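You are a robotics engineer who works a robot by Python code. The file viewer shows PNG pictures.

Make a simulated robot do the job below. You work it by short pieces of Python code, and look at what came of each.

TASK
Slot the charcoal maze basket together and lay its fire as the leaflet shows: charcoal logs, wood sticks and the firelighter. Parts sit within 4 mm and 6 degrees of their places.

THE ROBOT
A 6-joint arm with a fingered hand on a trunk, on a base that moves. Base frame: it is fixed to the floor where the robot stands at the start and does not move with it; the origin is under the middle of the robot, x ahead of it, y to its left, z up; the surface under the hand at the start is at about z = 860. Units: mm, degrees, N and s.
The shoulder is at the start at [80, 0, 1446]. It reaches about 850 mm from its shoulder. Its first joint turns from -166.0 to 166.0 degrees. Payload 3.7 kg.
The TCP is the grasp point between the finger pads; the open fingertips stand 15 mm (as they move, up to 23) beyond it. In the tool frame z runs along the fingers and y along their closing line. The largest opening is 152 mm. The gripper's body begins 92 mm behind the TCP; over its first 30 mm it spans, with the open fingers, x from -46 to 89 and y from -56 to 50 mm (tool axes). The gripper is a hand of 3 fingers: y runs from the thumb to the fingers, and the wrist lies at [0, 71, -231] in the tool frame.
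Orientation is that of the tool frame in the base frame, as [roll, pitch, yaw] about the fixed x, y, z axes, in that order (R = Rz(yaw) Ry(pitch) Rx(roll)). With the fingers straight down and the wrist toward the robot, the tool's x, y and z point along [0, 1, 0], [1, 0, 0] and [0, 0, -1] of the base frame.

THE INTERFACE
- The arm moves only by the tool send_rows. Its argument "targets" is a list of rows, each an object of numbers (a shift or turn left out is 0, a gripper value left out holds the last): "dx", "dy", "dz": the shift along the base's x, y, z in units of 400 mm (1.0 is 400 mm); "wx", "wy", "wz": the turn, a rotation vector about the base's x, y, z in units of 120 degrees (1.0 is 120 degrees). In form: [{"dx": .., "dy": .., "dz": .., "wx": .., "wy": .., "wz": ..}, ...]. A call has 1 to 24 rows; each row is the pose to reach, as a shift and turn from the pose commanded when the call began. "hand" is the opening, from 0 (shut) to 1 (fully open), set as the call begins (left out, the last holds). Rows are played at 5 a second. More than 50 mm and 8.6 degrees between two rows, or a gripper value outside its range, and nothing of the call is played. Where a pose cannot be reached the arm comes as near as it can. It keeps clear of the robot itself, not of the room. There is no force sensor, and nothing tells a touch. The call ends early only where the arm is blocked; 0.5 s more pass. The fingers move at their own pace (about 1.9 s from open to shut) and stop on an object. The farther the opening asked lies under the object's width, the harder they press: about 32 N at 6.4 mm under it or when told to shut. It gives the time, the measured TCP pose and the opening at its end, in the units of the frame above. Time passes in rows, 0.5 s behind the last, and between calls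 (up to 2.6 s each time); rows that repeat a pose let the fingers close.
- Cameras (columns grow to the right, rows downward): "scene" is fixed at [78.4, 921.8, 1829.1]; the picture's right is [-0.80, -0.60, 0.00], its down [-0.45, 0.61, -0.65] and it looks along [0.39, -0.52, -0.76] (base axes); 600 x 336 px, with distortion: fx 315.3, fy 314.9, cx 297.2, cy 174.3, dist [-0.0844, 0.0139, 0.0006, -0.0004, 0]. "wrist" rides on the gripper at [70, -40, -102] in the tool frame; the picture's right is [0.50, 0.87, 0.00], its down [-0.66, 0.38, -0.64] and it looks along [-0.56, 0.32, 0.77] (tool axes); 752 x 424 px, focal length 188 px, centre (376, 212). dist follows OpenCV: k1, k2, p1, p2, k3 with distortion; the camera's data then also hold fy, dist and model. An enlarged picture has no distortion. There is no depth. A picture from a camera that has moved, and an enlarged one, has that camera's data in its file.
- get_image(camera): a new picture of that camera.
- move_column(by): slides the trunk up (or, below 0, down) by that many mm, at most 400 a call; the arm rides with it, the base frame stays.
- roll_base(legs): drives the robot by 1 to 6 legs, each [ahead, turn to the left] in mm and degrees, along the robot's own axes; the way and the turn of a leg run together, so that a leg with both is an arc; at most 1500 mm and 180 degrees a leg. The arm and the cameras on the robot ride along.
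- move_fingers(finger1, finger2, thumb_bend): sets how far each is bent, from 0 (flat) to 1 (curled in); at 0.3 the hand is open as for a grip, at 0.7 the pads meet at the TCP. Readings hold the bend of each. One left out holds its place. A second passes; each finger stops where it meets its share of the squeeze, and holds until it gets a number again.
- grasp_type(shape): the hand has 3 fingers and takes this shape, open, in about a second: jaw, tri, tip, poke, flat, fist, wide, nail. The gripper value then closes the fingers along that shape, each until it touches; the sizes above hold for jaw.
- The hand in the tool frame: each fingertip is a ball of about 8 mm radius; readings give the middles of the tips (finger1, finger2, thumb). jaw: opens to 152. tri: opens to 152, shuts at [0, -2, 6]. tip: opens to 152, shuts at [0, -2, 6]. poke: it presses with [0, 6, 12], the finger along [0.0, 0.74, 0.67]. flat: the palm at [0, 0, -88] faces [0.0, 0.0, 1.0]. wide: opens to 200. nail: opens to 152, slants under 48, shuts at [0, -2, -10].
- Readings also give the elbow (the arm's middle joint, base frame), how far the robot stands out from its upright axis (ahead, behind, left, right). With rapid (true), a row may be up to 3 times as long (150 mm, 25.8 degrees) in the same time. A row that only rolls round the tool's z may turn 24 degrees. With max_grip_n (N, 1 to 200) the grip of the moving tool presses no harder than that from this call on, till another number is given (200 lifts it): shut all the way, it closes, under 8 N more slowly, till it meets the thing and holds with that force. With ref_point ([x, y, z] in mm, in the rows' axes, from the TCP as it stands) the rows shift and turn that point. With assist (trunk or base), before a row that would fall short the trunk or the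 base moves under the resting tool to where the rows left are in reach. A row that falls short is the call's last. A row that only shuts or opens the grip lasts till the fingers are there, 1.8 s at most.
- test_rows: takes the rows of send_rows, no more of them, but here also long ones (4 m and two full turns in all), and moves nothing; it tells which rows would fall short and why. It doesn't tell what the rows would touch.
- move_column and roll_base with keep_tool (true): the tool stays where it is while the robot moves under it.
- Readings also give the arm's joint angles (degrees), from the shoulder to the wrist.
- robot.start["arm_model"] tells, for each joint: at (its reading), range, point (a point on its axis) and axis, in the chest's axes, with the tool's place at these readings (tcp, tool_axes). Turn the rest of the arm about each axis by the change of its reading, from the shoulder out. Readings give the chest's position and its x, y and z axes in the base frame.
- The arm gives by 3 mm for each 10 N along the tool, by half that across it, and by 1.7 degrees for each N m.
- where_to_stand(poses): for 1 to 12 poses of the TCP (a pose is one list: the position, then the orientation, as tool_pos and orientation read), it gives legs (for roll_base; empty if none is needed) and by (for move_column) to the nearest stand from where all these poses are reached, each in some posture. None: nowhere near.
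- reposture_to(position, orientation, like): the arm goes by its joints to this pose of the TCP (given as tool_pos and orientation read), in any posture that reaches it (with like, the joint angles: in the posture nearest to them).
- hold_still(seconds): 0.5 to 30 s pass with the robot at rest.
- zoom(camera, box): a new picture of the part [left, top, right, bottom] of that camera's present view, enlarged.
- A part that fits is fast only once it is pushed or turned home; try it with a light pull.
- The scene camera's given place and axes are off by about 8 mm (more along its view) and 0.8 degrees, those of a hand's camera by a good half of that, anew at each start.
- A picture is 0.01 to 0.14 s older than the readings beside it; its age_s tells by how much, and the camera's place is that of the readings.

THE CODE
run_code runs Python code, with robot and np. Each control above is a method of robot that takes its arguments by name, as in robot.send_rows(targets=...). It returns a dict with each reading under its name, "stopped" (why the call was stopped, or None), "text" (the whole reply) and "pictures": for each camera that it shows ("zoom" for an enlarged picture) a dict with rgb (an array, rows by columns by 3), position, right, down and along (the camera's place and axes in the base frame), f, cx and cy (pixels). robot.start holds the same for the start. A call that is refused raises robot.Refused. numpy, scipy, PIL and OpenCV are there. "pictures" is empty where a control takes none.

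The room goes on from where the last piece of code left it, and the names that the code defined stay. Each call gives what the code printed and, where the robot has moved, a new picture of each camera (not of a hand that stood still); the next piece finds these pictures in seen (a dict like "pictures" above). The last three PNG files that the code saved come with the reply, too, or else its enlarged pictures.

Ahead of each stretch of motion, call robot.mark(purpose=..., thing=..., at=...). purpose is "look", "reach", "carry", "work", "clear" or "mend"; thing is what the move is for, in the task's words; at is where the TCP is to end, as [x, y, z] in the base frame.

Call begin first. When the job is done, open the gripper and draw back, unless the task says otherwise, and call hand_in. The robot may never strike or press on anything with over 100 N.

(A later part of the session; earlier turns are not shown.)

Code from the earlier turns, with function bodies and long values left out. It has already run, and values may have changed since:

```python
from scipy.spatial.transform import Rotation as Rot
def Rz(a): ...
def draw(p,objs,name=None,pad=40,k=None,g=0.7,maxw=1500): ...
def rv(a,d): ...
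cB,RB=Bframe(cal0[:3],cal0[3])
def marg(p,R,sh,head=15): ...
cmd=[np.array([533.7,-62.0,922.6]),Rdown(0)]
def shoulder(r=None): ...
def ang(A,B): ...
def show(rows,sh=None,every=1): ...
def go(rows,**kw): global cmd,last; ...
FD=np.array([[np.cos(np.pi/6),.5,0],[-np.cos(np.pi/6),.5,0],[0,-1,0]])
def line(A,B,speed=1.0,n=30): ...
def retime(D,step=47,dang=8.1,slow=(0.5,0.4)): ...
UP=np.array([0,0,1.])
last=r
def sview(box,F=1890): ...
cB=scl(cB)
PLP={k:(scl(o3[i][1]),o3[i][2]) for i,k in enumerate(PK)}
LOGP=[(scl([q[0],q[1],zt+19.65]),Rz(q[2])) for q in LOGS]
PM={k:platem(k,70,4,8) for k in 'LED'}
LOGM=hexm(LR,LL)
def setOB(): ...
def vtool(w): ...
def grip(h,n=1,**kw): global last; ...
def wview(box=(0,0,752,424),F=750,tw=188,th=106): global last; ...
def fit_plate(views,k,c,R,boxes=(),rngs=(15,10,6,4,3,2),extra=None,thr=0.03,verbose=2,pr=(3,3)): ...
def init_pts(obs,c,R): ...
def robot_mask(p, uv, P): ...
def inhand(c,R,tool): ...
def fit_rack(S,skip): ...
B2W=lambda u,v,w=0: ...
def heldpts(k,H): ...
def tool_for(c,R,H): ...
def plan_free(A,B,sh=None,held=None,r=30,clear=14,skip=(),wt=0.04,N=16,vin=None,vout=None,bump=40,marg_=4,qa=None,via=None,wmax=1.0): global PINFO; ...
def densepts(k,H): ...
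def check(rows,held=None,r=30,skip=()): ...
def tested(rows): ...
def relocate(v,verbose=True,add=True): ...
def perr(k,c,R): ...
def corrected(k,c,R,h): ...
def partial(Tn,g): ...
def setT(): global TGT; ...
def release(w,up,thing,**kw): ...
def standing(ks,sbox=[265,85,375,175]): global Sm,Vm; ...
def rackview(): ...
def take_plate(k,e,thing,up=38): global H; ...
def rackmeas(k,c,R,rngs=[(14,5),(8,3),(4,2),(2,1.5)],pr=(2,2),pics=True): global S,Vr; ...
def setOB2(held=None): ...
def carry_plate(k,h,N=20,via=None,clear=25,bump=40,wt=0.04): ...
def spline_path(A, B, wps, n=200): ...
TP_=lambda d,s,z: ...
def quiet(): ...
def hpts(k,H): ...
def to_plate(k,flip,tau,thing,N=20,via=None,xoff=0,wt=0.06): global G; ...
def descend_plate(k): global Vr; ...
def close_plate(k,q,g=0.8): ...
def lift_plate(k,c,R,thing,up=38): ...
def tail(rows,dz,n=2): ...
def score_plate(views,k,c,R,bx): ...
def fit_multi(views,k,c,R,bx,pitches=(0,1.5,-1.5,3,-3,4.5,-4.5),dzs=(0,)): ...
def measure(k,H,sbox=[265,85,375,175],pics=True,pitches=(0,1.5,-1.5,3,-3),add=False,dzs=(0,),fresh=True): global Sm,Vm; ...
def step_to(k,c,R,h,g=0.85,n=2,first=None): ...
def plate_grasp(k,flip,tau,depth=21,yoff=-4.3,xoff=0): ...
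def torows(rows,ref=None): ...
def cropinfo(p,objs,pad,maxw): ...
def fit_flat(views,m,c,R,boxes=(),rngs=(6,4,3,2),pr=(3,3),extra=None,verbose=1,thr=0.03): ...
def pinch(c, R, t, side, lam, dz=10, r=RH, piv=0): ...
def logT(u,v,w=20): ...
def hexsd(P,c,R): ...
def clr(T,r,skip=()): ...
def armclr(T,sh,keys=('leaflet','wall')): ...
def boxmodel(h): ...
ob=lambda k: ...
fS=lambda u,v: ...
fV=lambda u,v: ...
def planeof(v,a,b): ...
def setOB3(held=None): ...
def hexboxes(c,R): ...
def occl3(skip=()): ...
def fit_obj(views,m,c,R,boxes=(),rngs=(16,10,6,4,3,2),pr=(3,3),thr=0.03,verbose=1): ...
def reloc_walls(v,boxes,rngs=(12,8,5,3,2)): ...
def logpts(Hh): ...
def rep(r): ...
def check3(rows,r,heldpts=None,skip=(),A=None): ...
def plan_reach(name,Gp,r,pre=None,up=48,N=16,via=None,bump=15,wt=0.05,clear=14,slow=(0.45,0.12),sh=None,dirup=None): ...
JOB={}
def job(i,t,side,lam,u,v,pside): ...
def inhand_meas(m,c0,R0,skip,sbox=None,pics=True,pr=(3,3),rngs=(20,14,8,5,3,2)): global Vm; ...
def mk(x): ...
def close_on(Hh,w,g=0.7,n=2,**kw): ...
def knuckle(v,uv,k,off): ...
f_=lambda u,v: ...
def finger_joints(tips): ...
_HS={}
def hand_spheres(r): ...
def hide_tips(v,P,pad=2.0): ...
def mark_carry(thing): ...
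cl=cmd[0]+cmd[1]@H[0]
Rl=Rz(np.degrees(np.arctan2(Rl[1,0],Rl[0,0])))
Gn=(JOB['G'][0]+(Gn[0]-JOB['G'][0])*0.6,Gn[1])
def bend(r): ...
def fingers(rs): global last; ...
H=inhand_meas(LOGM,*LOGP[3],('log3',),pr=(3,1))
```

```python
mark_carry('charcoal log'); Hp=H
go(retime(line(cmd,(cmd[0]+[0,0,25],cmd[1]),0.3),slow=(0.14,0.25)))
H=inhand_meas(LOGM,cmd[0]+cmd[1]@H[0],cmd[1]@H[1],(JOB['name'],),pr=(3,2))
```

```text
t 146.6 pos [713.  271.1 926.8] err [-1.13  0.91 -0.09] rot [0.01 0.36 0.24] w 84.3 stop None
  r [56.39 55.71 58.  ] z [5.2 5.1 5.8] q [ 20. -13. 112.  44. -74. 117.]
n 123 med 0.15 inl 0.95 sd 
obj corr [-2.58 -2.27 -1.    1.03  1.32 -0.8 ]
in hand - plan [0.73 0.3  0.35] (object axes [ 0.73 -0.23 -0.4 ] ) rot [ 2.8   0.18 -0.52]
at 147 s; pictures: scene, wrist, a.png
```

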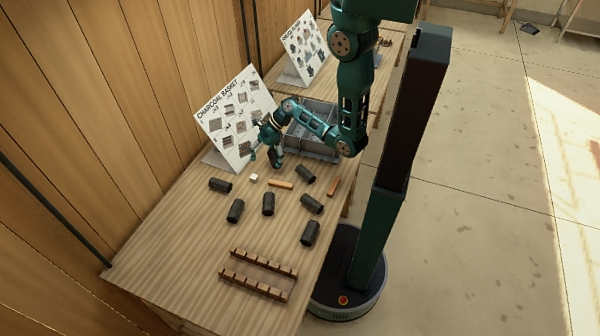

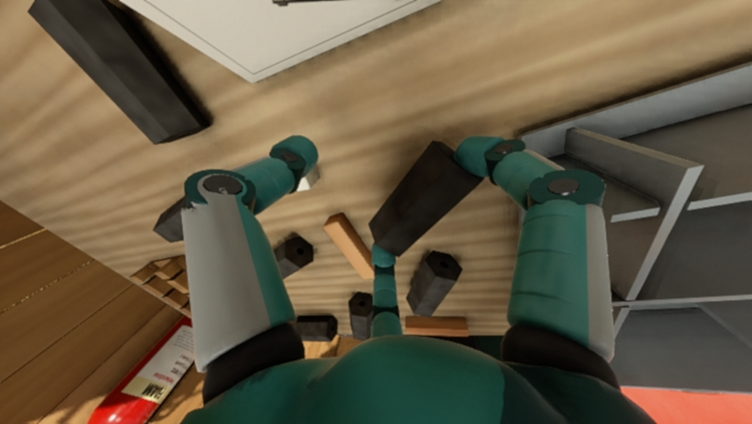

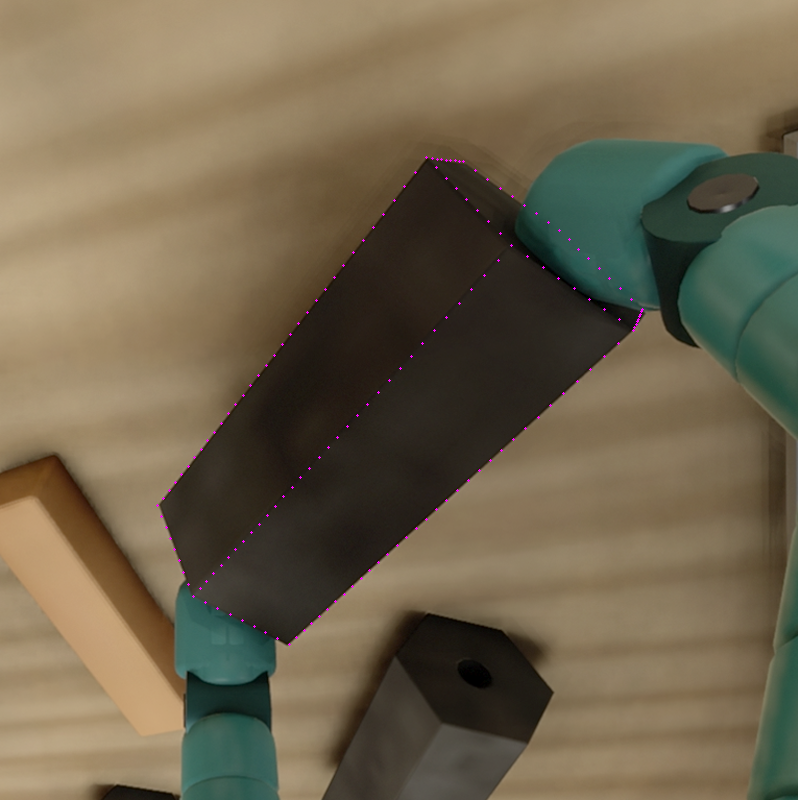

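```python
def Hsm(Hh,g=0.6):
    d=Rot.from_matrix(JOB['H0'][1].T@Hh[1]).as_rotvec(); return Hh[0],JOB['H0'][1]@Rot.from_rotvec(d*[g,g,1]).as_matrix()
def plan_carry(Hh,h,pts,N=16,via=None,bump=25,wt=0.05,clear=14,top=80,r=57,lift=0,sh=None,slow=(0.4,0.12),vd=0.42):
    setOB3(JOB['name']); Hs=Hsm(Hh); w0=JOB.get('w',20)
    T=tool_for(B2W(JOB['u'],JOB['v'],w0+h),JOB['Rp'],Hs); Tu=(T[0]+[0,0,top-h],T[1]); A=(cmd[0]+[0,0,lift],cmd[1])
    D=plan_free(A,Tu,held=pts,r=r,clear=clear,vin=-UP,vout=UP if lift==0 else None,N=N,bump=bump,via=via,wt=wt,sh=sh)
    rows=retime((line(cmd,A,0.5) if lift else [])+D+line(Tu,T,vd),slow=slow,dang=8.45,step=49); print(len(rows),'rows'); check3(rows,r,pts); return rows
rows=plan_carry(H,9,logpts(H)); show(rows,every=2); tested(rows)
```

```text
free: {'len': 420.3, 'rot': 36.7, 'tilt': 10.3, 'clear': 9.8, 'ends': 9.8, 'mid': 13.5, 'jm': 7.0}
15 rows
clear: 30h:table 23h:L1 13h:L1 18h:E1 20h:D1 20h:E1 20h:D1 17h:D2 17h:D2 18h:D2 18h:L2 11h:D2 10E2 8E2 8E2
0 [713. 266. 951.] T [349.  73.] yaw -128 tilt 10 (array([ 21., -14., 117.,  43., -76., 121.]), 30)
2 [ 695.  209. 1010.] T [317.  22.] yaw -135 tilt 10 (array([ 35., -14., 131.,  44., -90., 125.]), 16)
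4 [ 681.  117. 1013.] T [280. -63.] yaw -143 tilt 9 (array([  57.,  -10.,  128.,   49., -100.,  118.]), 15)
6 [ 663.   26. 1010.] T [ 239. -146.] yaw -150 tilt 9 (array([  73.,   -2.,  120.,   51., -106.,  113.]), 9)
8 [ 639.  -62. 1008.] T [ 193. -226.] yaw -158 tilt 8 (array([  84.,    6.,  109.,   52., -108.,  109.]), 7)
10 [631. -89. 987.] T [ 178. -250.] yaw -162 tilt 8 (array([  87.,    8.,  103.,   50., -104.,  105.]), 11)
12 [631. -89. 949.] T [ 178. -250.] yaw -162 tilt 8 (array([ 87.,   7.,  96.,  49., -98.,  99.]), 17)
14 [631. -89. 931.] T [ 178. -250.] yaw -162 tilt 8 (array([ 87.,   7.,  92.,  49., -96.,  96.]), 19)
at 147 s; pictures: scene, wrist
```

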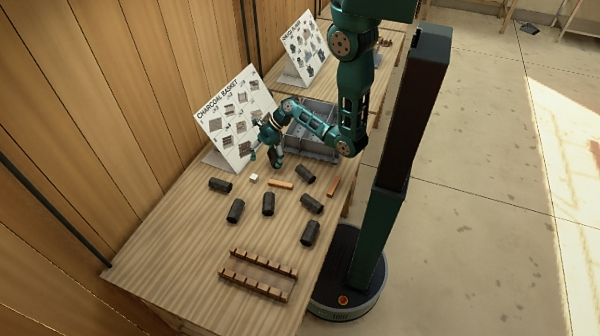

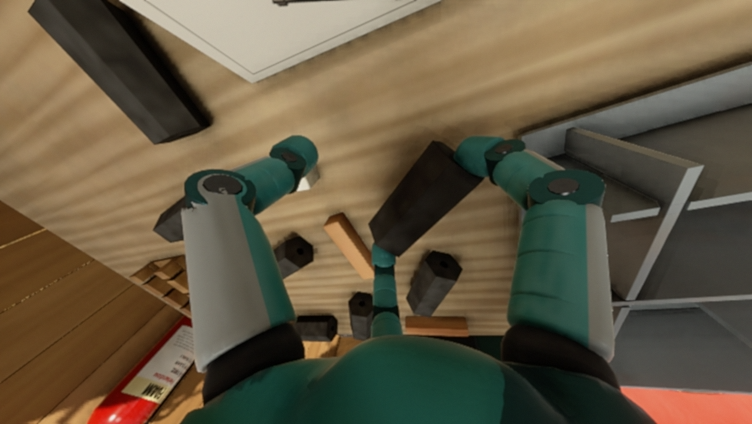

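```python
def basket_meas(m,c0,R0,held=True,pics=True,pr=(3,2),rngs=(16,10,6,4,3,2),sbox=None,target=None):
    # locates the hand camera from the walls, then the object
    global Vm,Sm
    V=wview((0,0,752,370)); nm=JOB['name']; pt,Rt=V['tool']
    if held: c0,R0=pt+Rt@c0,Rt@R0
    own=hexboxes(c0,R0) if m is LOGM else [(c0,R0,m[0].max(0))]
    Vm=reloc_walls(V,occl3((nm,))+own); pv,Rv=vtool(Vm); print('vision-cmd',RB.T@(pv-cmd[0]))
    if held: c0,R0=pv+Rv@Rt.T@(c0-pt),Rv@Rt.T@R0
    views=[Vm]
    if sbox: Sm=sview(sbox); views.append(Sm)
    c,R=fit_obj(views,m,c0,R0,boxes=occl3((nm,)),rngs=rngs,pr=pr)
    print('object uvw',RB.T@(c-cB),'rot',np.degrees(RB.T@Rot.from_matrix(R@JOB['Rp'].T).as_rotvec()))
    if pics:
        draw(Vm,[(m,c,R)]+[(PM[k[0]],*PLP[k]) for k in PLP],'a.png',maxw=1300)
        if sbox: draw(Sm,[(m,c,R)],'b.png',pad=120,maxw=800)
    else: quiet()
    return c,R,inhand(c,R,(pv,Rv))
go(rows)
c,R,H=basket_meas(LOGM,*H)
```

```text
t 150.0 pos [630.4 -89.6 931.7] err [-0.9  -0.15  1.08] rot [-0.09  0.2  -0.13] w 84.3 stop None
  r [56.39 55.21 58.  ] z [5.2 6.3 5.8] q [ 87.   7.  92.  48. -96.  96.]
n 515 med 0.26 inl 0.85 sd 
cam corr [ 0.48  0.05 -0.34  0.06  0.1   0.07]
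vision-cmd [ 0.01 -2.63  1.14]
n 122 med 0.11 inl 0.93 sd 
obj corr [ 0.32  0.35  0.66 -1.71 -0.03 -0.02]
object uvw [ 58.32 -76.39  30.94] rot [-0.86 -0.08 -0.12]
at 150 s; pictures: scene, wrist, a.png
```

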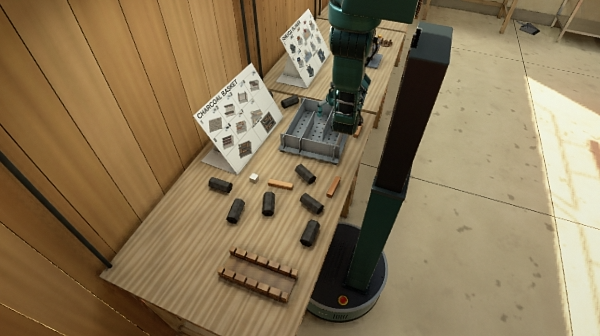

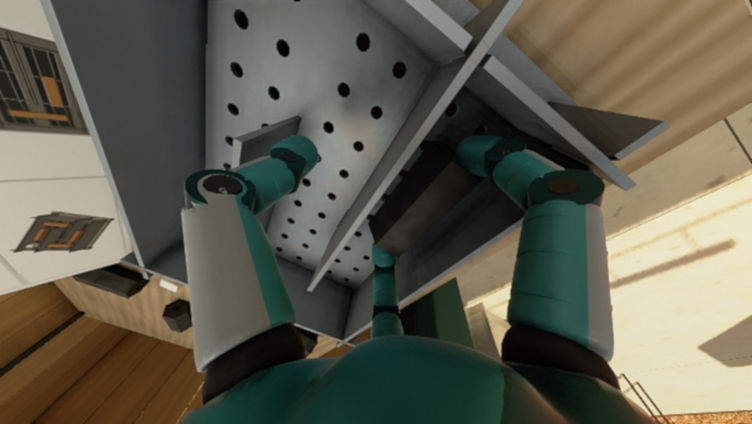

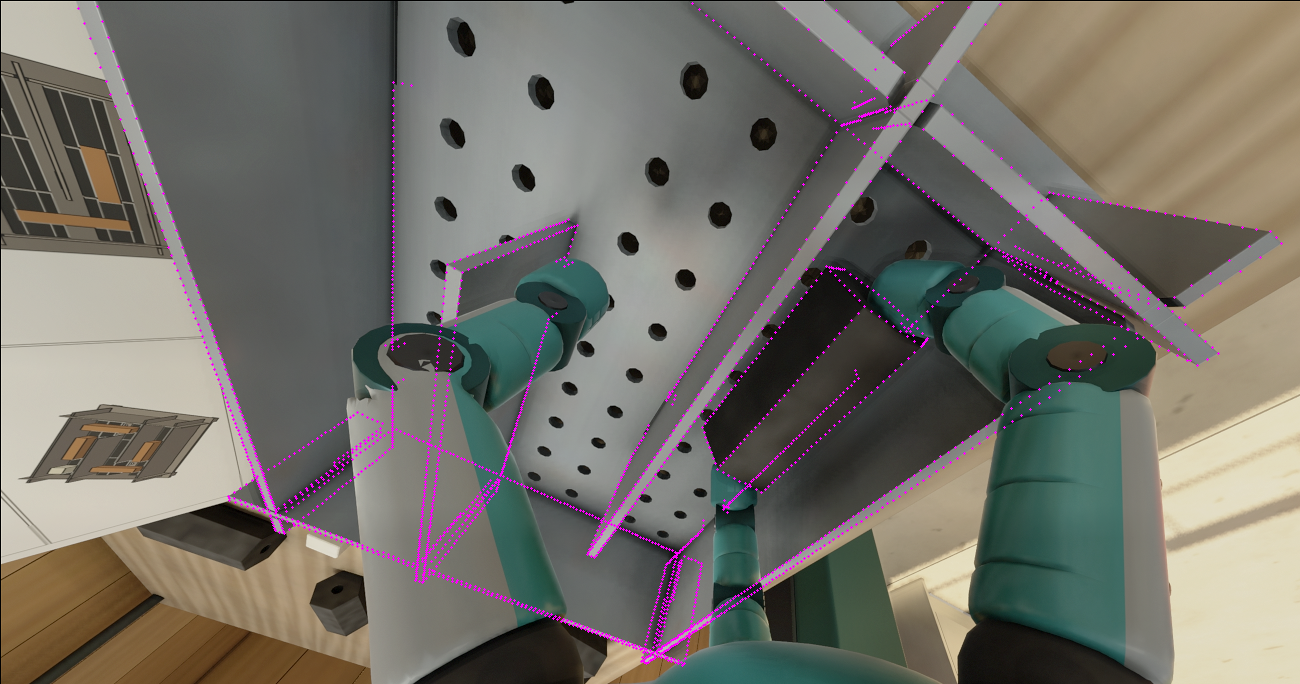

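```python
def set_down(c,R,w,g=0.8,fr=(0.5,0.88,1.0),gr=(0.5,0.7,0.8)):
    tgt=B2W(JOB['u'],JOB['v'],w); d=(tgt-c)*[g,g,1]; e=RB.T@Rot.from_matrix(JOB['Rp']@R.T).as_rotvec(); dR=Rot.from_rotvec(RB@(e*gr)).as_matrix()
    T=(c+d+dR@(cmd[0]-c),dR@cmd[1]); print('move',RB.T@(T[0]-cmd[0]),np.degrees(e*gr))
    return go([(cmd[0]+(T[0]-cmd[0])*[1,1,f],T[1]) for f in fr])
set_down(c,R,19.6)
c,R,H=basket_meas(LOGM,*H,pics=False)
def tips_w(T,r):
    return np.array([RB.T@(T[0]+T[1]@(FD[k]*np.broadcast_to(r,3)[k]+[0,0,6])-cB) for k in range(3)])
print(tips_w(vtool(Vm),[56,56,58]))
```

```text
move [ -0.29   1.76 -11.11] [0.43 0.06 0.1 ]
t 151.0 pos [632.4 -90.1 920.3] err [-0.49 -1.45  0.78] rot [-0.02  0.15 -0.03] w 84.3 stop None
  r [56.39 55.21 58.  ] z [5.2 6.3 5.8] q [ 87.   7.  90.  49. -94.  94.]
n 522 med 0.35 inl 0.84 sd 
cam corr [ 0.49 -0.02  0.41  0.02  0.1  -0.03]
vision-cmd [-0.54 -1.35  1.58]
n 85 med 0.1 inl 0.96 sd 
obj corr [ 0.32  0.14  0.25  0.39 -0.33  0.13]
object uvw [ 57.86 -73.02  20.28] rot [ 0.03 -0.32  0.18]
[[104.94 -71.56  30.53]
 [  7.95 -72.57  30.27]
 [ 55.53  12.98  43.18]]
at 151 s; pictures: scene, wrist, z.png
```

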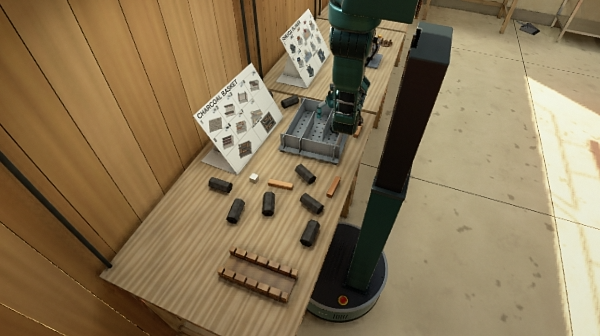

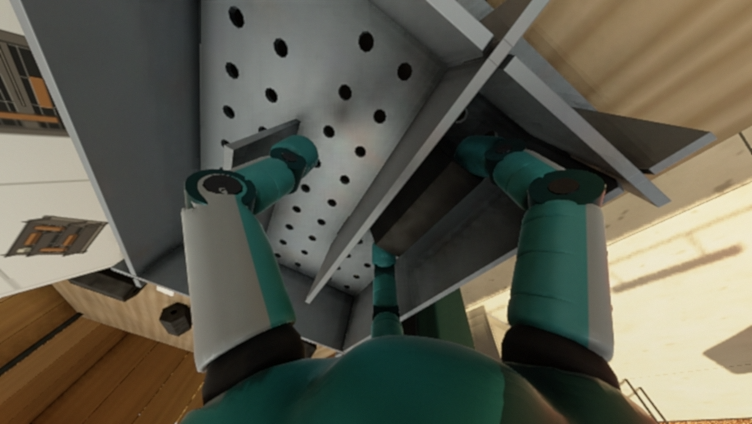

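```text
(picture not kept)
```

```python
ROPEN=62.5
def plan_slide(c,R,goal=90.0,th=26,reff=7.5,rs=None):
    e=np.sign(JOB['u']); pv,Rv=vtool(Vm); rs=np.full(3,ROPEN) if rs is None else np.array(rs,float); ks=[k for k in range(3) if k!=JOB['t']]
    rn=(np.array(last['fingertips'])*FD).sum(1); tn=tips_w((pv,Rv),rn); cu=RB.T@(c-cB); off=cu[0]-tn[ks,0].mean()
    tw=tips_w((pv,Rv),rs); I=ks[int(np.argmin(e*tw[ks,0]))]; tI=FD[I]*rs[I]+[0,0,6]; u0=tw[I,0]; u1=e*(goal-43-reff)-0.6*off; print('I',I,'tip offset %.1f'%off,'from %.1f to %.1f'%(u0,u1))
    uc=cu[0]-e*(43+reff); K=[(2,u0+0.5*off,tw[I,2]+0.7),(9.5,u0+0.5*off,32.5),(17,uc,34),(23,uc+0.33*(u1-uc),34),(th,uc+0.68*(u1-uc),34),(th,uc+0.93*(u1-uc),34),(th,u1,34)]
    out=[]
    for a,u,w in K:
        Rr=rv(RB[:,1],-e*a); p=B2W(u,cu[1],w)-Rr@Rv@tI; out.append((p+cmd[0]-pv,Rr@cmd[1]))
    JOB.update(I=I,W=[k for k in ks if k!=I][0],e=e,th=th,rs=rs)
    setOB3(JOB['name']); sh_=pv-cmd[0]; vr=[(p+sh_,R_) for p,R_ in out]; check3(vr,rs,A=(pv,Rv))
    HP,HR=hand_spheres(rs); nW=len(HP[:-5])//3; idx=np.arange(nW)+nW*JOB['W']
    print('W to log',[round(float((hexsd(p+HP[idx]@R_.T,c+RB[:,0]*e*max(0,e*(k_[1]-uc)),R)-HR[idx]).min()),1) for (p,R_),k_ in zip(vr,K)],'joint margin',[round(marg(*x,*shoulder())[0]) for x in out])
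    return out
rows=plan_slide(c,R); tested(rows); print(tips_w(rows[-1],ROPEN))
```

```text
I 1 tip offset 0.9 from 2.4 to 39.0
clear: 4D1 4D1 4D1 4D1 6D1 4E2 4E2
W to log [2.1, 5.2, 19.1, 28.4, 33.2, 33.2, 33.2] joint margin [22, 25, 30, 34, 37, 37, 37]
[[136.75 -70.48  79.94]
 [ 39.49 -71.66  32.41]
 [ 80.95  21.58  68.55]]
at 151 s; pictures: scene, wrist
```

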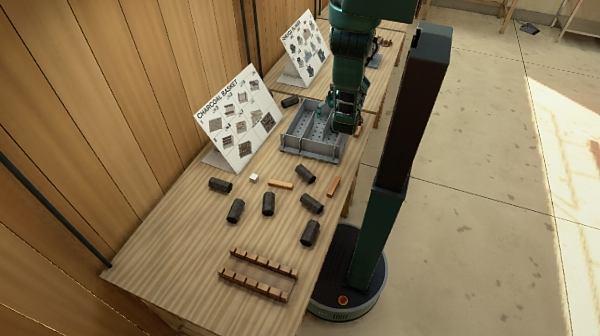

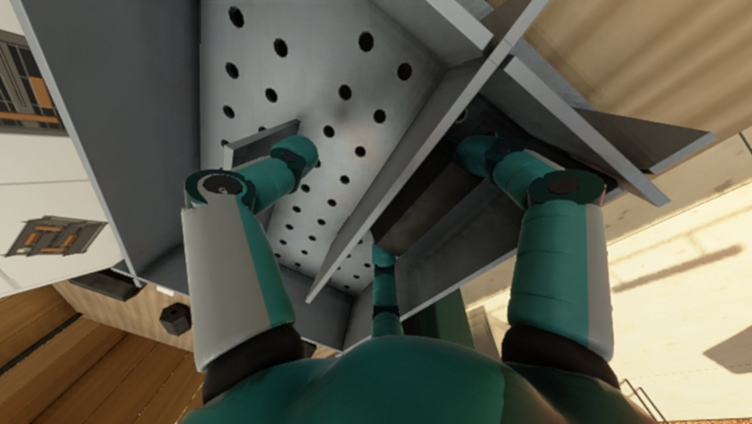

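```python
rows=plan_slide(c,R,th=27.5)
robot.mark(purpose='work',thing='charcoal log',at=rows[-1][0].tolist())
go(rows[:1],hand=109/152)
c,R,_=basket_meas(LOGM,c,R,held=False,pics=True,pr=(3,1))
print(tips_w(vtool(Vm),(np.array(last['fingertips'])*FD).sum(1)))
```

```text
I 1 tip offset 0.9 from 2.4 to 39.0
clear: 4D1 4D1 4D1 4D1 6D1 6E2 6E2
W to log [2.1, 5.2, 19.1, 28.4, 35.6, 35.6, 35.6] joint margin [22, 25, 30, 34, 38, 38, 38]
t 151.7 pos [636.2 -87.5 921.1] err [ 0.6   0.35 -0.99] rot [-0.08  0.32 -0.04] w 101.2 stop None
  r [58.5  57.69 58.8 ] z [6.1 7.2 5.3] q [ 86.   5.  92.  48. -93.  94.]
n 510 med 0.34 inl 0.85 sd 
cam corr [ 0.41  0.03 -0.78  0.04  0.03 -0.01]
vision-cmd [-0.63 -0.17  0.68]
n 77 med 0.06 inl 1.0 sd 
obj corr [-0.15  2.16 -0.15 -0.08  0.11  0.27]
object uvw [ 57.71 -70.86  20.14] rot [-0.05 -0.21  0.46]
[[107.42 -68.8   33.95]
 [  6.87 -69.46  30.12]
 [ 55.38  17.78  44.73]]
at 152 s; pictures: scene, wrist, a.png
```

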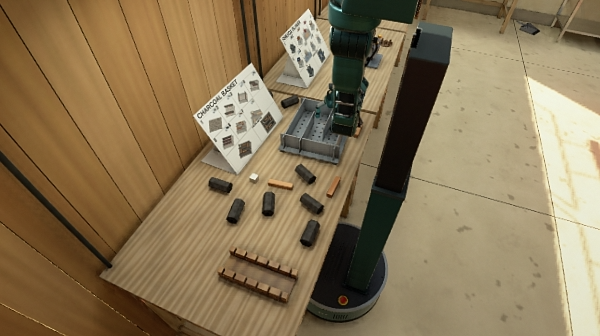

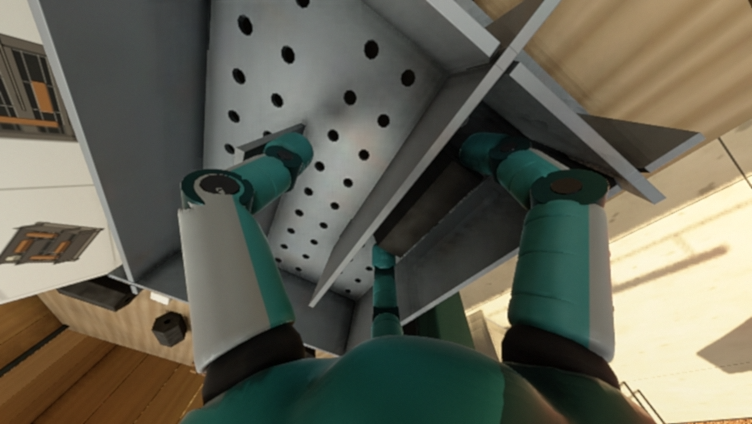

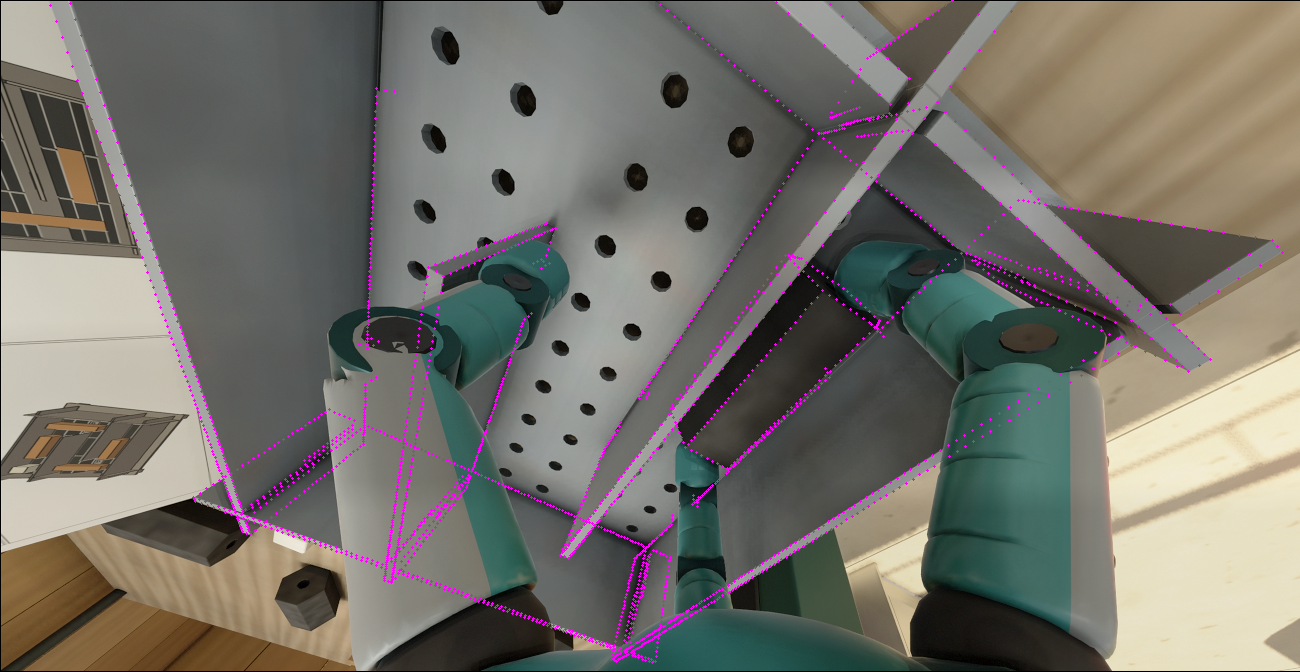

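```python
import re
def tips_now():
    t=robot.test_rows(targets=[dict(dx=0.)])['text']; P=np.array(eval(t[t.index('[['):t.index(']]')+2])); Pl=(P-cmd[0])@cmd[1]; return Pl
Pl=tips_now(); print(Pl,(Pl*FD).sum(1))
c,R,_=basket_meas(LOGM,c,R,held=False,pics=True,pr=(3,1))
r_=robot.get_image(camera='scene'); print({k:v for k,v in r_.items() if k not in('pictures',)})
```

```text
[[ 52.62  29.78   7.52]
 [-50.2   29.02   7.  ]
 [  0.45 -62.04   6.59]] [60.46 57.99 62.04]
n 514 med 0.35 inl 0.84 sd 
cam corr [ 0.4   0.03 -0.78  0.04  0.02 -0.01]
vision-cmd [-0.62 -0.17  0.67]
n 78 med 0.08 inl 1.0 sd 
obj corr [ 0.03  0.04  0.04  0.05 -0.03  0.02]
object uvw [ 57.74 -70.82  20.18] rot [-0.01 -0.25  0.47]
{'stopped': None, 'text': 'taken', 'taken': ''}
at 152 s; pictures: scene, wrist, a.png
```

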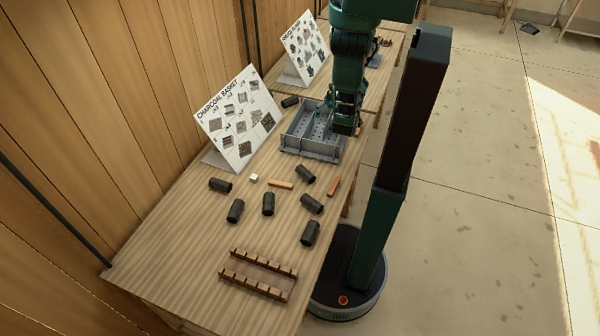

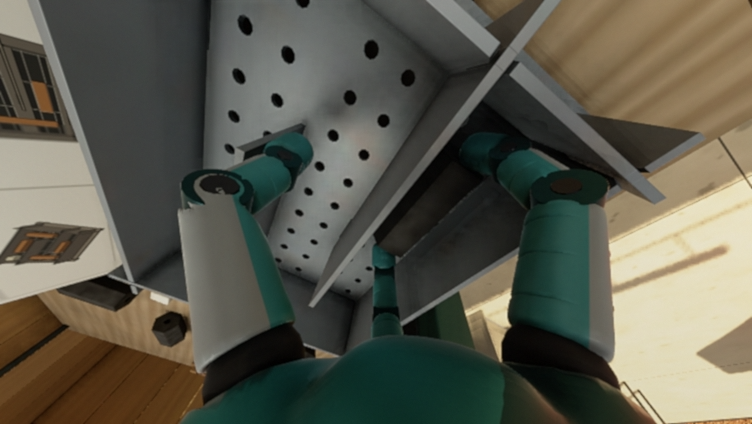

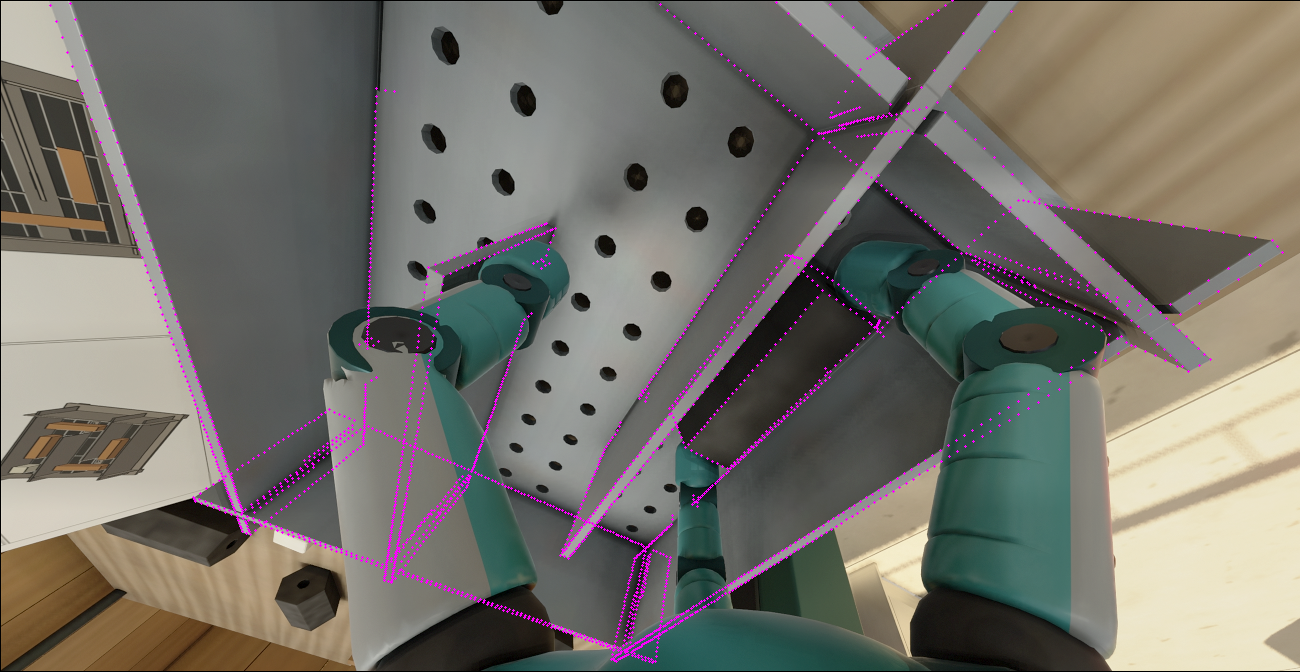

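```python
def plan_slide(c,R,goal=90.0,th=27.5,reff=7.5,rs=None,dlam=0,off=None):
    e=np.sign(JOB['u']); pv,Rv=vtool(Vm); rs=np.full(3,ROPEN) if rs is None else np.array(rs,float); ks=[k for k in range(3) if k!=JOB['t']]
    rn=(np.array(last['fingertips'])*FD).sum(1); tn=tips_w((pv,Rv),rn); cu=RB.T@(c-cB); off=cu[0]-tn[ks,0].mean() if off is None else off
    tw=tips_w((pv,Rv),rs); I=ks[int(np.argmin(e*tw[ks,0]))]; tI=FD[I]*rs[I]+[0,0,6]; u0=tw[I,0]; u1=e*(goal-43-reff)-0.6*off
    uc=cu[0]-e*(43+reff); yaw=(RB.T@Rot.from_matrix(R@JOB['Rp'].T).as_rotvec())[2]; dv=JOB['v']-cu[1]; v0=cu[1]-(43+reff)*dv/abs(u1-uc)
    print('I',I,'tip offset %.1f'%off,'from %.1f to %.1f'%(u0,u1),'tip v %.1f -> %.1f -> %.1f'%(tw[I,1],v0,v0+dv))
    K=[(5,u0+0.5*off,tw[I,2]+1,0.5,0),(11.5,u0+0.5*off,33,1,0),(18,uc-e*0.5,34,1,0),(24,0,34,1,0.3),(th,0,34,1,0.66),(th,0,34,1,0.92),(th,0,34,1,1)]
    K=[(a,u if f==0 else uc+f*(u1-uc),w,l,f) for a,u,w,l,f in K]; th0=np.degrees(np.arctan2(tw[[k for k in ks if k!=I][0],2]-tw[I,2],108)); out=[tuple(cmd)]; sg=np.sign(tw[JOB['t'],1]-cu[1])
    for a,u,w,l,f in K:
        Rr=rv(RB[:,1],-e*(a-th0))@rv(RB[:,0],sg*dlam*l); p=B2W(u,tw[I,1]+(v0-tw[I,1])*l+dv*f,w)-Rr@Rv@tI; out.append((p+cmd[0]-pv,Rr@cmd[1]))
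    JOB.update(I=I,W=[k for k in ks if k!=I][0],e=e,th=th,rs=rs)
    setOB3(JOB['name']); sh_=pv-cmd[0]; vr=[(p+sh_,R_) for p,R_ in out]; check3(vr,rs,A=(pv,Rv))
    HP,HR=hand_spheres(rs); nW=len(HP[:-5])//3; idx=np.arange(nW)+nW*JOB['W']
    print('W to log',[round(float((hexsd(p+HP[idx]@R_.T,c+RB[:,0]*e*max(0,e*(k_[1]-uc)),R)-HR[idx]).min()),1) for (p,R_),k_ in zip(vr[1:],K)],'joint margin',[round(marg(*x,*shoulder())[0]) for x in out],'max turn',round(max(ang(a[1],b[1]) for a,b in zip(out[:-1],out[1:])),1))
    return out
rows=plan_slide(c,R,dlam=9,off=0.9); tested(rows)
```

```text
I 1 tip offset 0.9 from 2.7 to 39.0 tip v -71.9 -> -65.8 -> -68.9
clear: 3D1 2D1 1D1 3D1 6D1 8L2 6E2 6E2
W to log [2.3, 8.4, 20.4, 29.9, 35.5, 35.5, 35.5] joint margin [22, 22, 23, 26, 29, 31, 31, 31] max turn 7.9
at 152 s; pictures: scene, wrist
```

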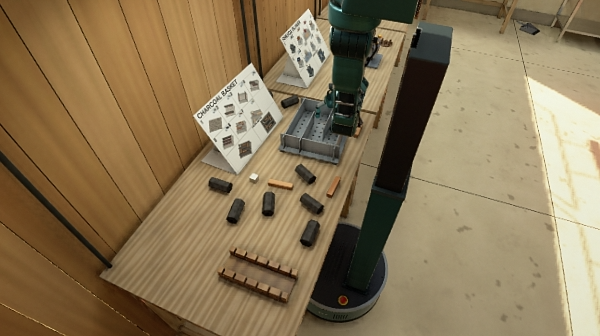

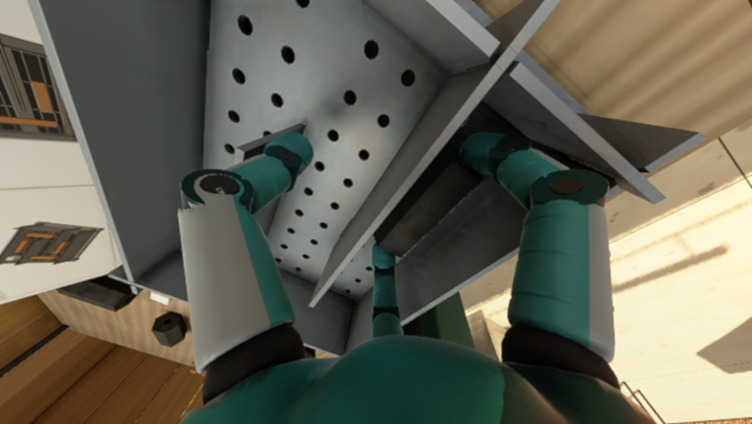

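```python
rows=[rows[0],(rows[1][0]-RB[:,1]*2.2,rows[1][1]),(rows[2][0]-RB[:,1]*2.0,rows[2][1])]+rows[3:]
go(rows)
c,R,_=basket_meas(LOGM,B2W(90,-74,20),JOB['Rp'],held=False,pics=True,pr=(3,1.5),rngs=(24,16,10,6,4,3,2))
print(tips_w(vtool(Vm),(np.array(last['fingertips'])*FD).sum(1)))
```

```text
t 153.9 pos [ 642.9 -111.3  952.2] err [-0.35 -0.92 -0.05] rot [ 0.27  0.08 -0.03] w 108.6 stop None
  r [62.28 63.94 61.  ] z [5.6 6.7 5.9] q [ 93.  -4. 100.  60. -84.  69.]
n 426 med 0.35 inl 0.91 sd 
cam corr [ 0.17 -0.19  0.95  0.11 -0.09 -0.  ]
vision-cmd [ 0.92 -1.35  0.51]
n 170 med 0.18 inl 0.94 sd 
obj corr [ 1.16  1.18 -0.24  0.09  0.28  0.6 ]
object uvw [ 91.16 -72.82  19.76] rot [0.09 0.28 0.6 ]
[[136.48 -69.37  83.32]
 [ 39.31 -70.83  33.28]
 [ 75.26  18.1   83.38]]
at 154 s; pictures: scene, wrist, a.png
```

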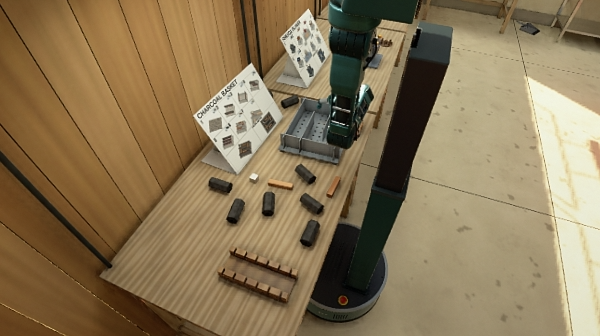

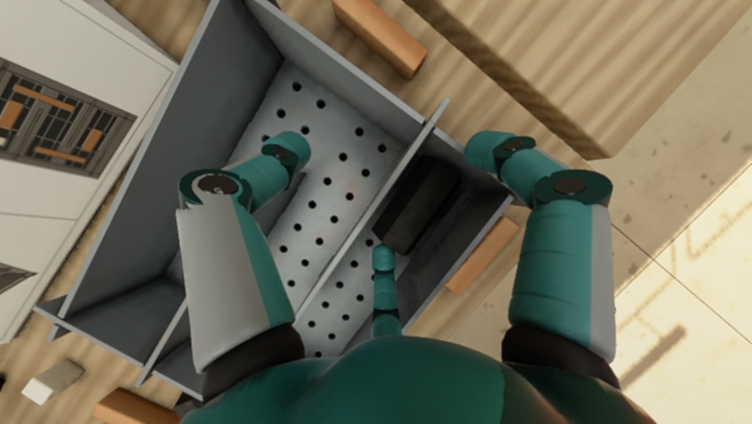

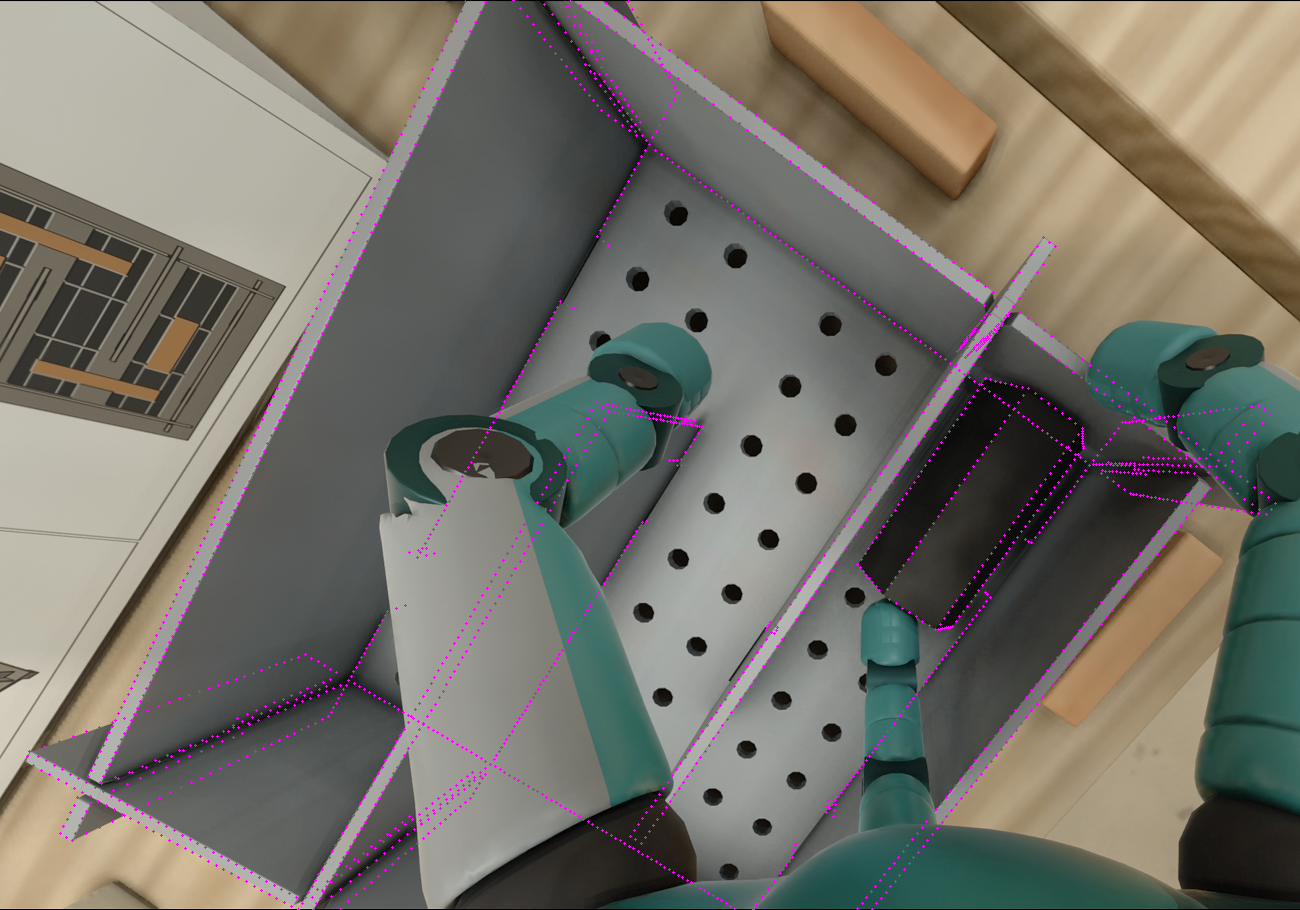

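```python
def flatpose(c,R,w):
    cu=RB.T@(c-cB); return B2W(cu[0],cu[1],w),Rz(np.degrees(np.arctan2(R[1,0],R[0,0])))
LOGP[3]=flatpose(c,R,20); done=['log3']
def exit_slide(keep=6,wtop=93):
    e,I,rs=JOB['e'],JOB['I'],JOB['rs']; tI=FD[I]*rs[I]+[0,0,6]; p0=cmd[0]+cmd[1]@tI; w0=(RB.T@(p0-cB))[2]; out=[]
    for s in np.linspace(0,1,30):
        Rr=rv(RB[:,1],e*(JOB['th']-keep)*s**1.3)@cmd[1]; p=p0-RB[:,0]*e*(14*s+3*min(1,s*6))+UP*(wtop-w0)*s**1.15
        out.append((p-Rr@tI,Rr,0.9))
    return out
RH=57.0
def pinch(c,R,t,side,lam,dz=10,r=None,piv=0):
    r=r or RH; y=R[:,1]*side; up=R[:,2]; l=np.radians(lam); n=y*np.cos(l)+up*np.sin(l); z=-up*np.cos(l)+y*np.sin(l)
    nt=FD[t]; zt_=np.array([0,0,1.]); Rt=np.stack([n,np.cross(z,n),z],1)@np.stack([nt,np.cross(zt_,nt),zt_],1).T
    Rt=rv(R[:,1],piv)@Rt
    return c+up*dz-Rt@(-nt*r/2+[0,0,6]),Rt
pre=exit_slide()
job(1,0,1,3,-58,-74,-1)
T_=tool_for(B2W(-58,-74,20),JOB['Rp'],JOB['H0']); print([marg(T_[0]+[0,0,z],T_[1],*shoulder()) for z in(0,82)])
rows=plan_reach('log1',JOB['G'],66,pre=pre); show(rows,every=2); tested(rows)
```

```text
psi pick -36 place 137
[(np.float64(16.495284706135635), array([ 78.48, -22.79,   0.  , 120.37,  12.62, -60.99, 155.5 ])), (np.float64(10.105930394955635), array([ 78.48, -20.31,   0.  , 136.89,  11.2 , -79.61, 159.66]))]
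free: {'len': 655.0, 'rot': 126.8, 'tilt': 18.6, 'clear': 6.6, 'ends': 6.6, 'mid': 14.1, 'jm': 3.9}
23 rows
clear: 5log3 15E2 21E2 26D2 24D2 24D2 33D2 24E1 23E1 26D1 26E1 48L1 64log4 64leaflet 55log1 47log0 42log1 37log1 33log1 23log1 9log1 6log1 6log1
0 [ 642. -106.  965.] T [ 184. -269.] yaw -159 tilt 28 (array([ 93.,  -3., 103.,  59., -88.,  76.]), 27)
2 [ 642. -105.  991.] T [ 184. -268.] yaw -161 tilt 19 (array([ 92.,   6., 101.,  59., -99.,  95.]), 16)
4 [ 660.  -31. 1002.] T [ 221. -201.] yaw -148 tilt 16 (array([  84.,    2.,  110.,   59., -107.,   98.]), 8)
6 [ 679.   56. 1002.] T [ 262. -122.] yaw -132 tilt 14 (array([  70.,   -3.,  117.,   58., -111.,   98.]), 4)
8 [691. 143. 997.] T [296. -41.] yaw -116 tilt 12 (array([  52.,   -7.,  121.,   55., -110.,   98.]), 5)
10 [698. 229. 986.] T [325.  41.] yaw -99 tilt 10 (array([  32.,   -8.,  120.,   51., -107.,   99.]), 8)
12 [700. 318. 974.] T [350. 126.] yaw -83 tilt 8 (array([  11.,   -5.,  115.,   48., -103.,  100.]), 12)
14 [697. 409. 963.] T [371. 215.] yaw -67 tilt 6 (array([  -8.,    3.,  106.,   45., -100.,  100.]), 15)
16 [689. 496. 955.] T [386. 301.] yaw -51 tilt 4 (array([-23.,  13.,  91.,  42., -99.,  96.]), 16)
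18 [685. 538. 947.] T [392. 343.] yaw -37 tilt 3 (array([ -29.,   20.,   79.,   40., -101.,   87.]), 14)
20 [685. 538. 917.] T [392. 342.] yaw -36 tilt 3 (array([-29.,  21.,  72.,  39., -96.,  82.]), 19)
22 [685. 538. 898.] T [392. 342.] yaw -36 tilt 3 (array([-29.,  21.,  67.,  38., -93.,  79.]), 22)
at 154 s; pictures: scene, wrist
```

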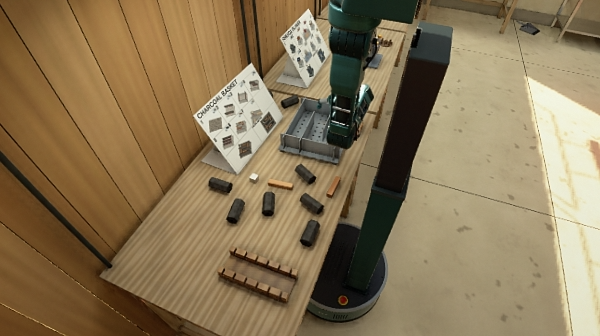

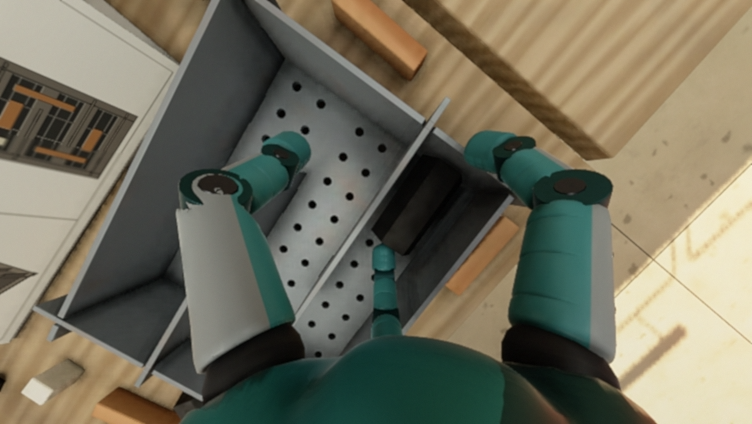

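```python
def cycle_test(rows,nmid=8):
    Gu=(JOB['G'][0]+[0,0,60],JOB['G'][1]); T=tool_for(B2W(JOB['u'],JOB['v'],20),JOB['Rp'],JOB['H0']); Tu=(T[0]+[0,0,82],T[1])
    setOB3(JOB['name']); D=plan_free(Gu,Tu,held=logpts(JOB['H0']),r=57,N=14,bump=25,wt=0.05)
    seq=rows[3::4]+[rows[-1]]+[d[:2] for d in D[::len(D)//nmid]]+[Tu,T]
    if JOB['u']:
        e=np.sign(JOB['u']); piv=B2W(e*3,JOB['v'],31)
        for a,du in((14,0),(27.5,18),(27.5,37)): Rr=rv(RB[:,1],-e*a); seq.append((piv+Rr@(T[0]-piv)+RB[:,0]*e*du+[0,0,3],Rr@T[1]))
    print([round(marg(*x,*shoulder())[0]) for x in seq]); print(robot.test_rows(targets=torows(seq))['text'])
cycle_test(rows)
```

```text
free: {'len': 624.9, 'rot': 187.3, 'tilt': 3.0, 'clear': 11.8, 'ends': 12.1, 'mid': 13.0, 'jm': 10.1}
[11, 4, 10, 16, 15, 22, 12, 14, 17, 20, 19, 16, 16, 16, 10, 16, 13, 10, 10]
every row is in reach
fingertips at the last pose, as now bent (base frame): [[475.0, 12.0, 944.0], [549.0, 89.0, 964.0], [577.0, -3.0, 914.0]]
at 154 s; pictures: scene, wrist
```

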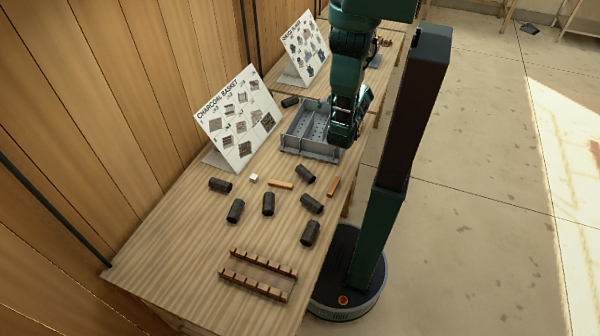

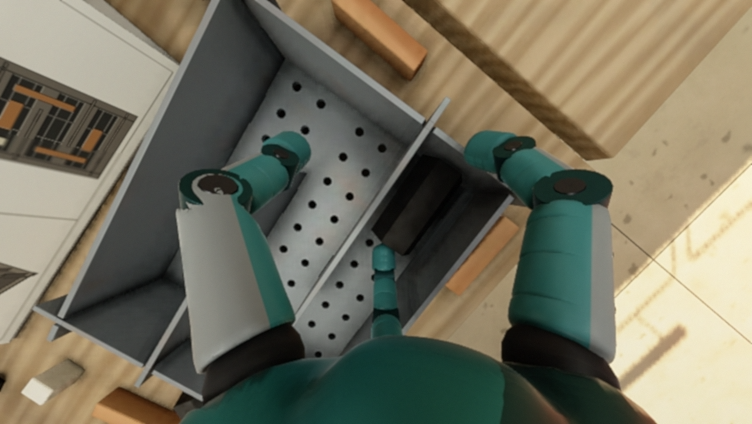

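```python
robot.mark(purpose='reach',thing='charcoal log',at=JOB['G'][0].tolist())
go(rows,hand=117/152)
H=inhand_meas(LOGM,*LOGP[JOB['i']],(JOB['name'],),pr=(3,0.5))
```

```text
t 158.9 pos [685.5 537.5 898.7] err [ 0.72 -0.37  0.39] rot [-0.38  0.   -0.03] w 114.7 stop None
  r [65.91 66.22 66.4 ] z [5.9 7.3 6.7] q [-29.  21.  67.  38. -93.  80.]
n 142 med 0.3 inl 0.76 sd 
obj corr [-0.29 -0.63  1.34  0.46  0.43 -0.29]
in hand - plan [ 0.55 -0.33  1.22] (object axes [-0.56  0.37 -1.2 ] ) rot [ 0.46  0.64 -0.22]
at 159 s; pictures: scene, wrist, a.png
```

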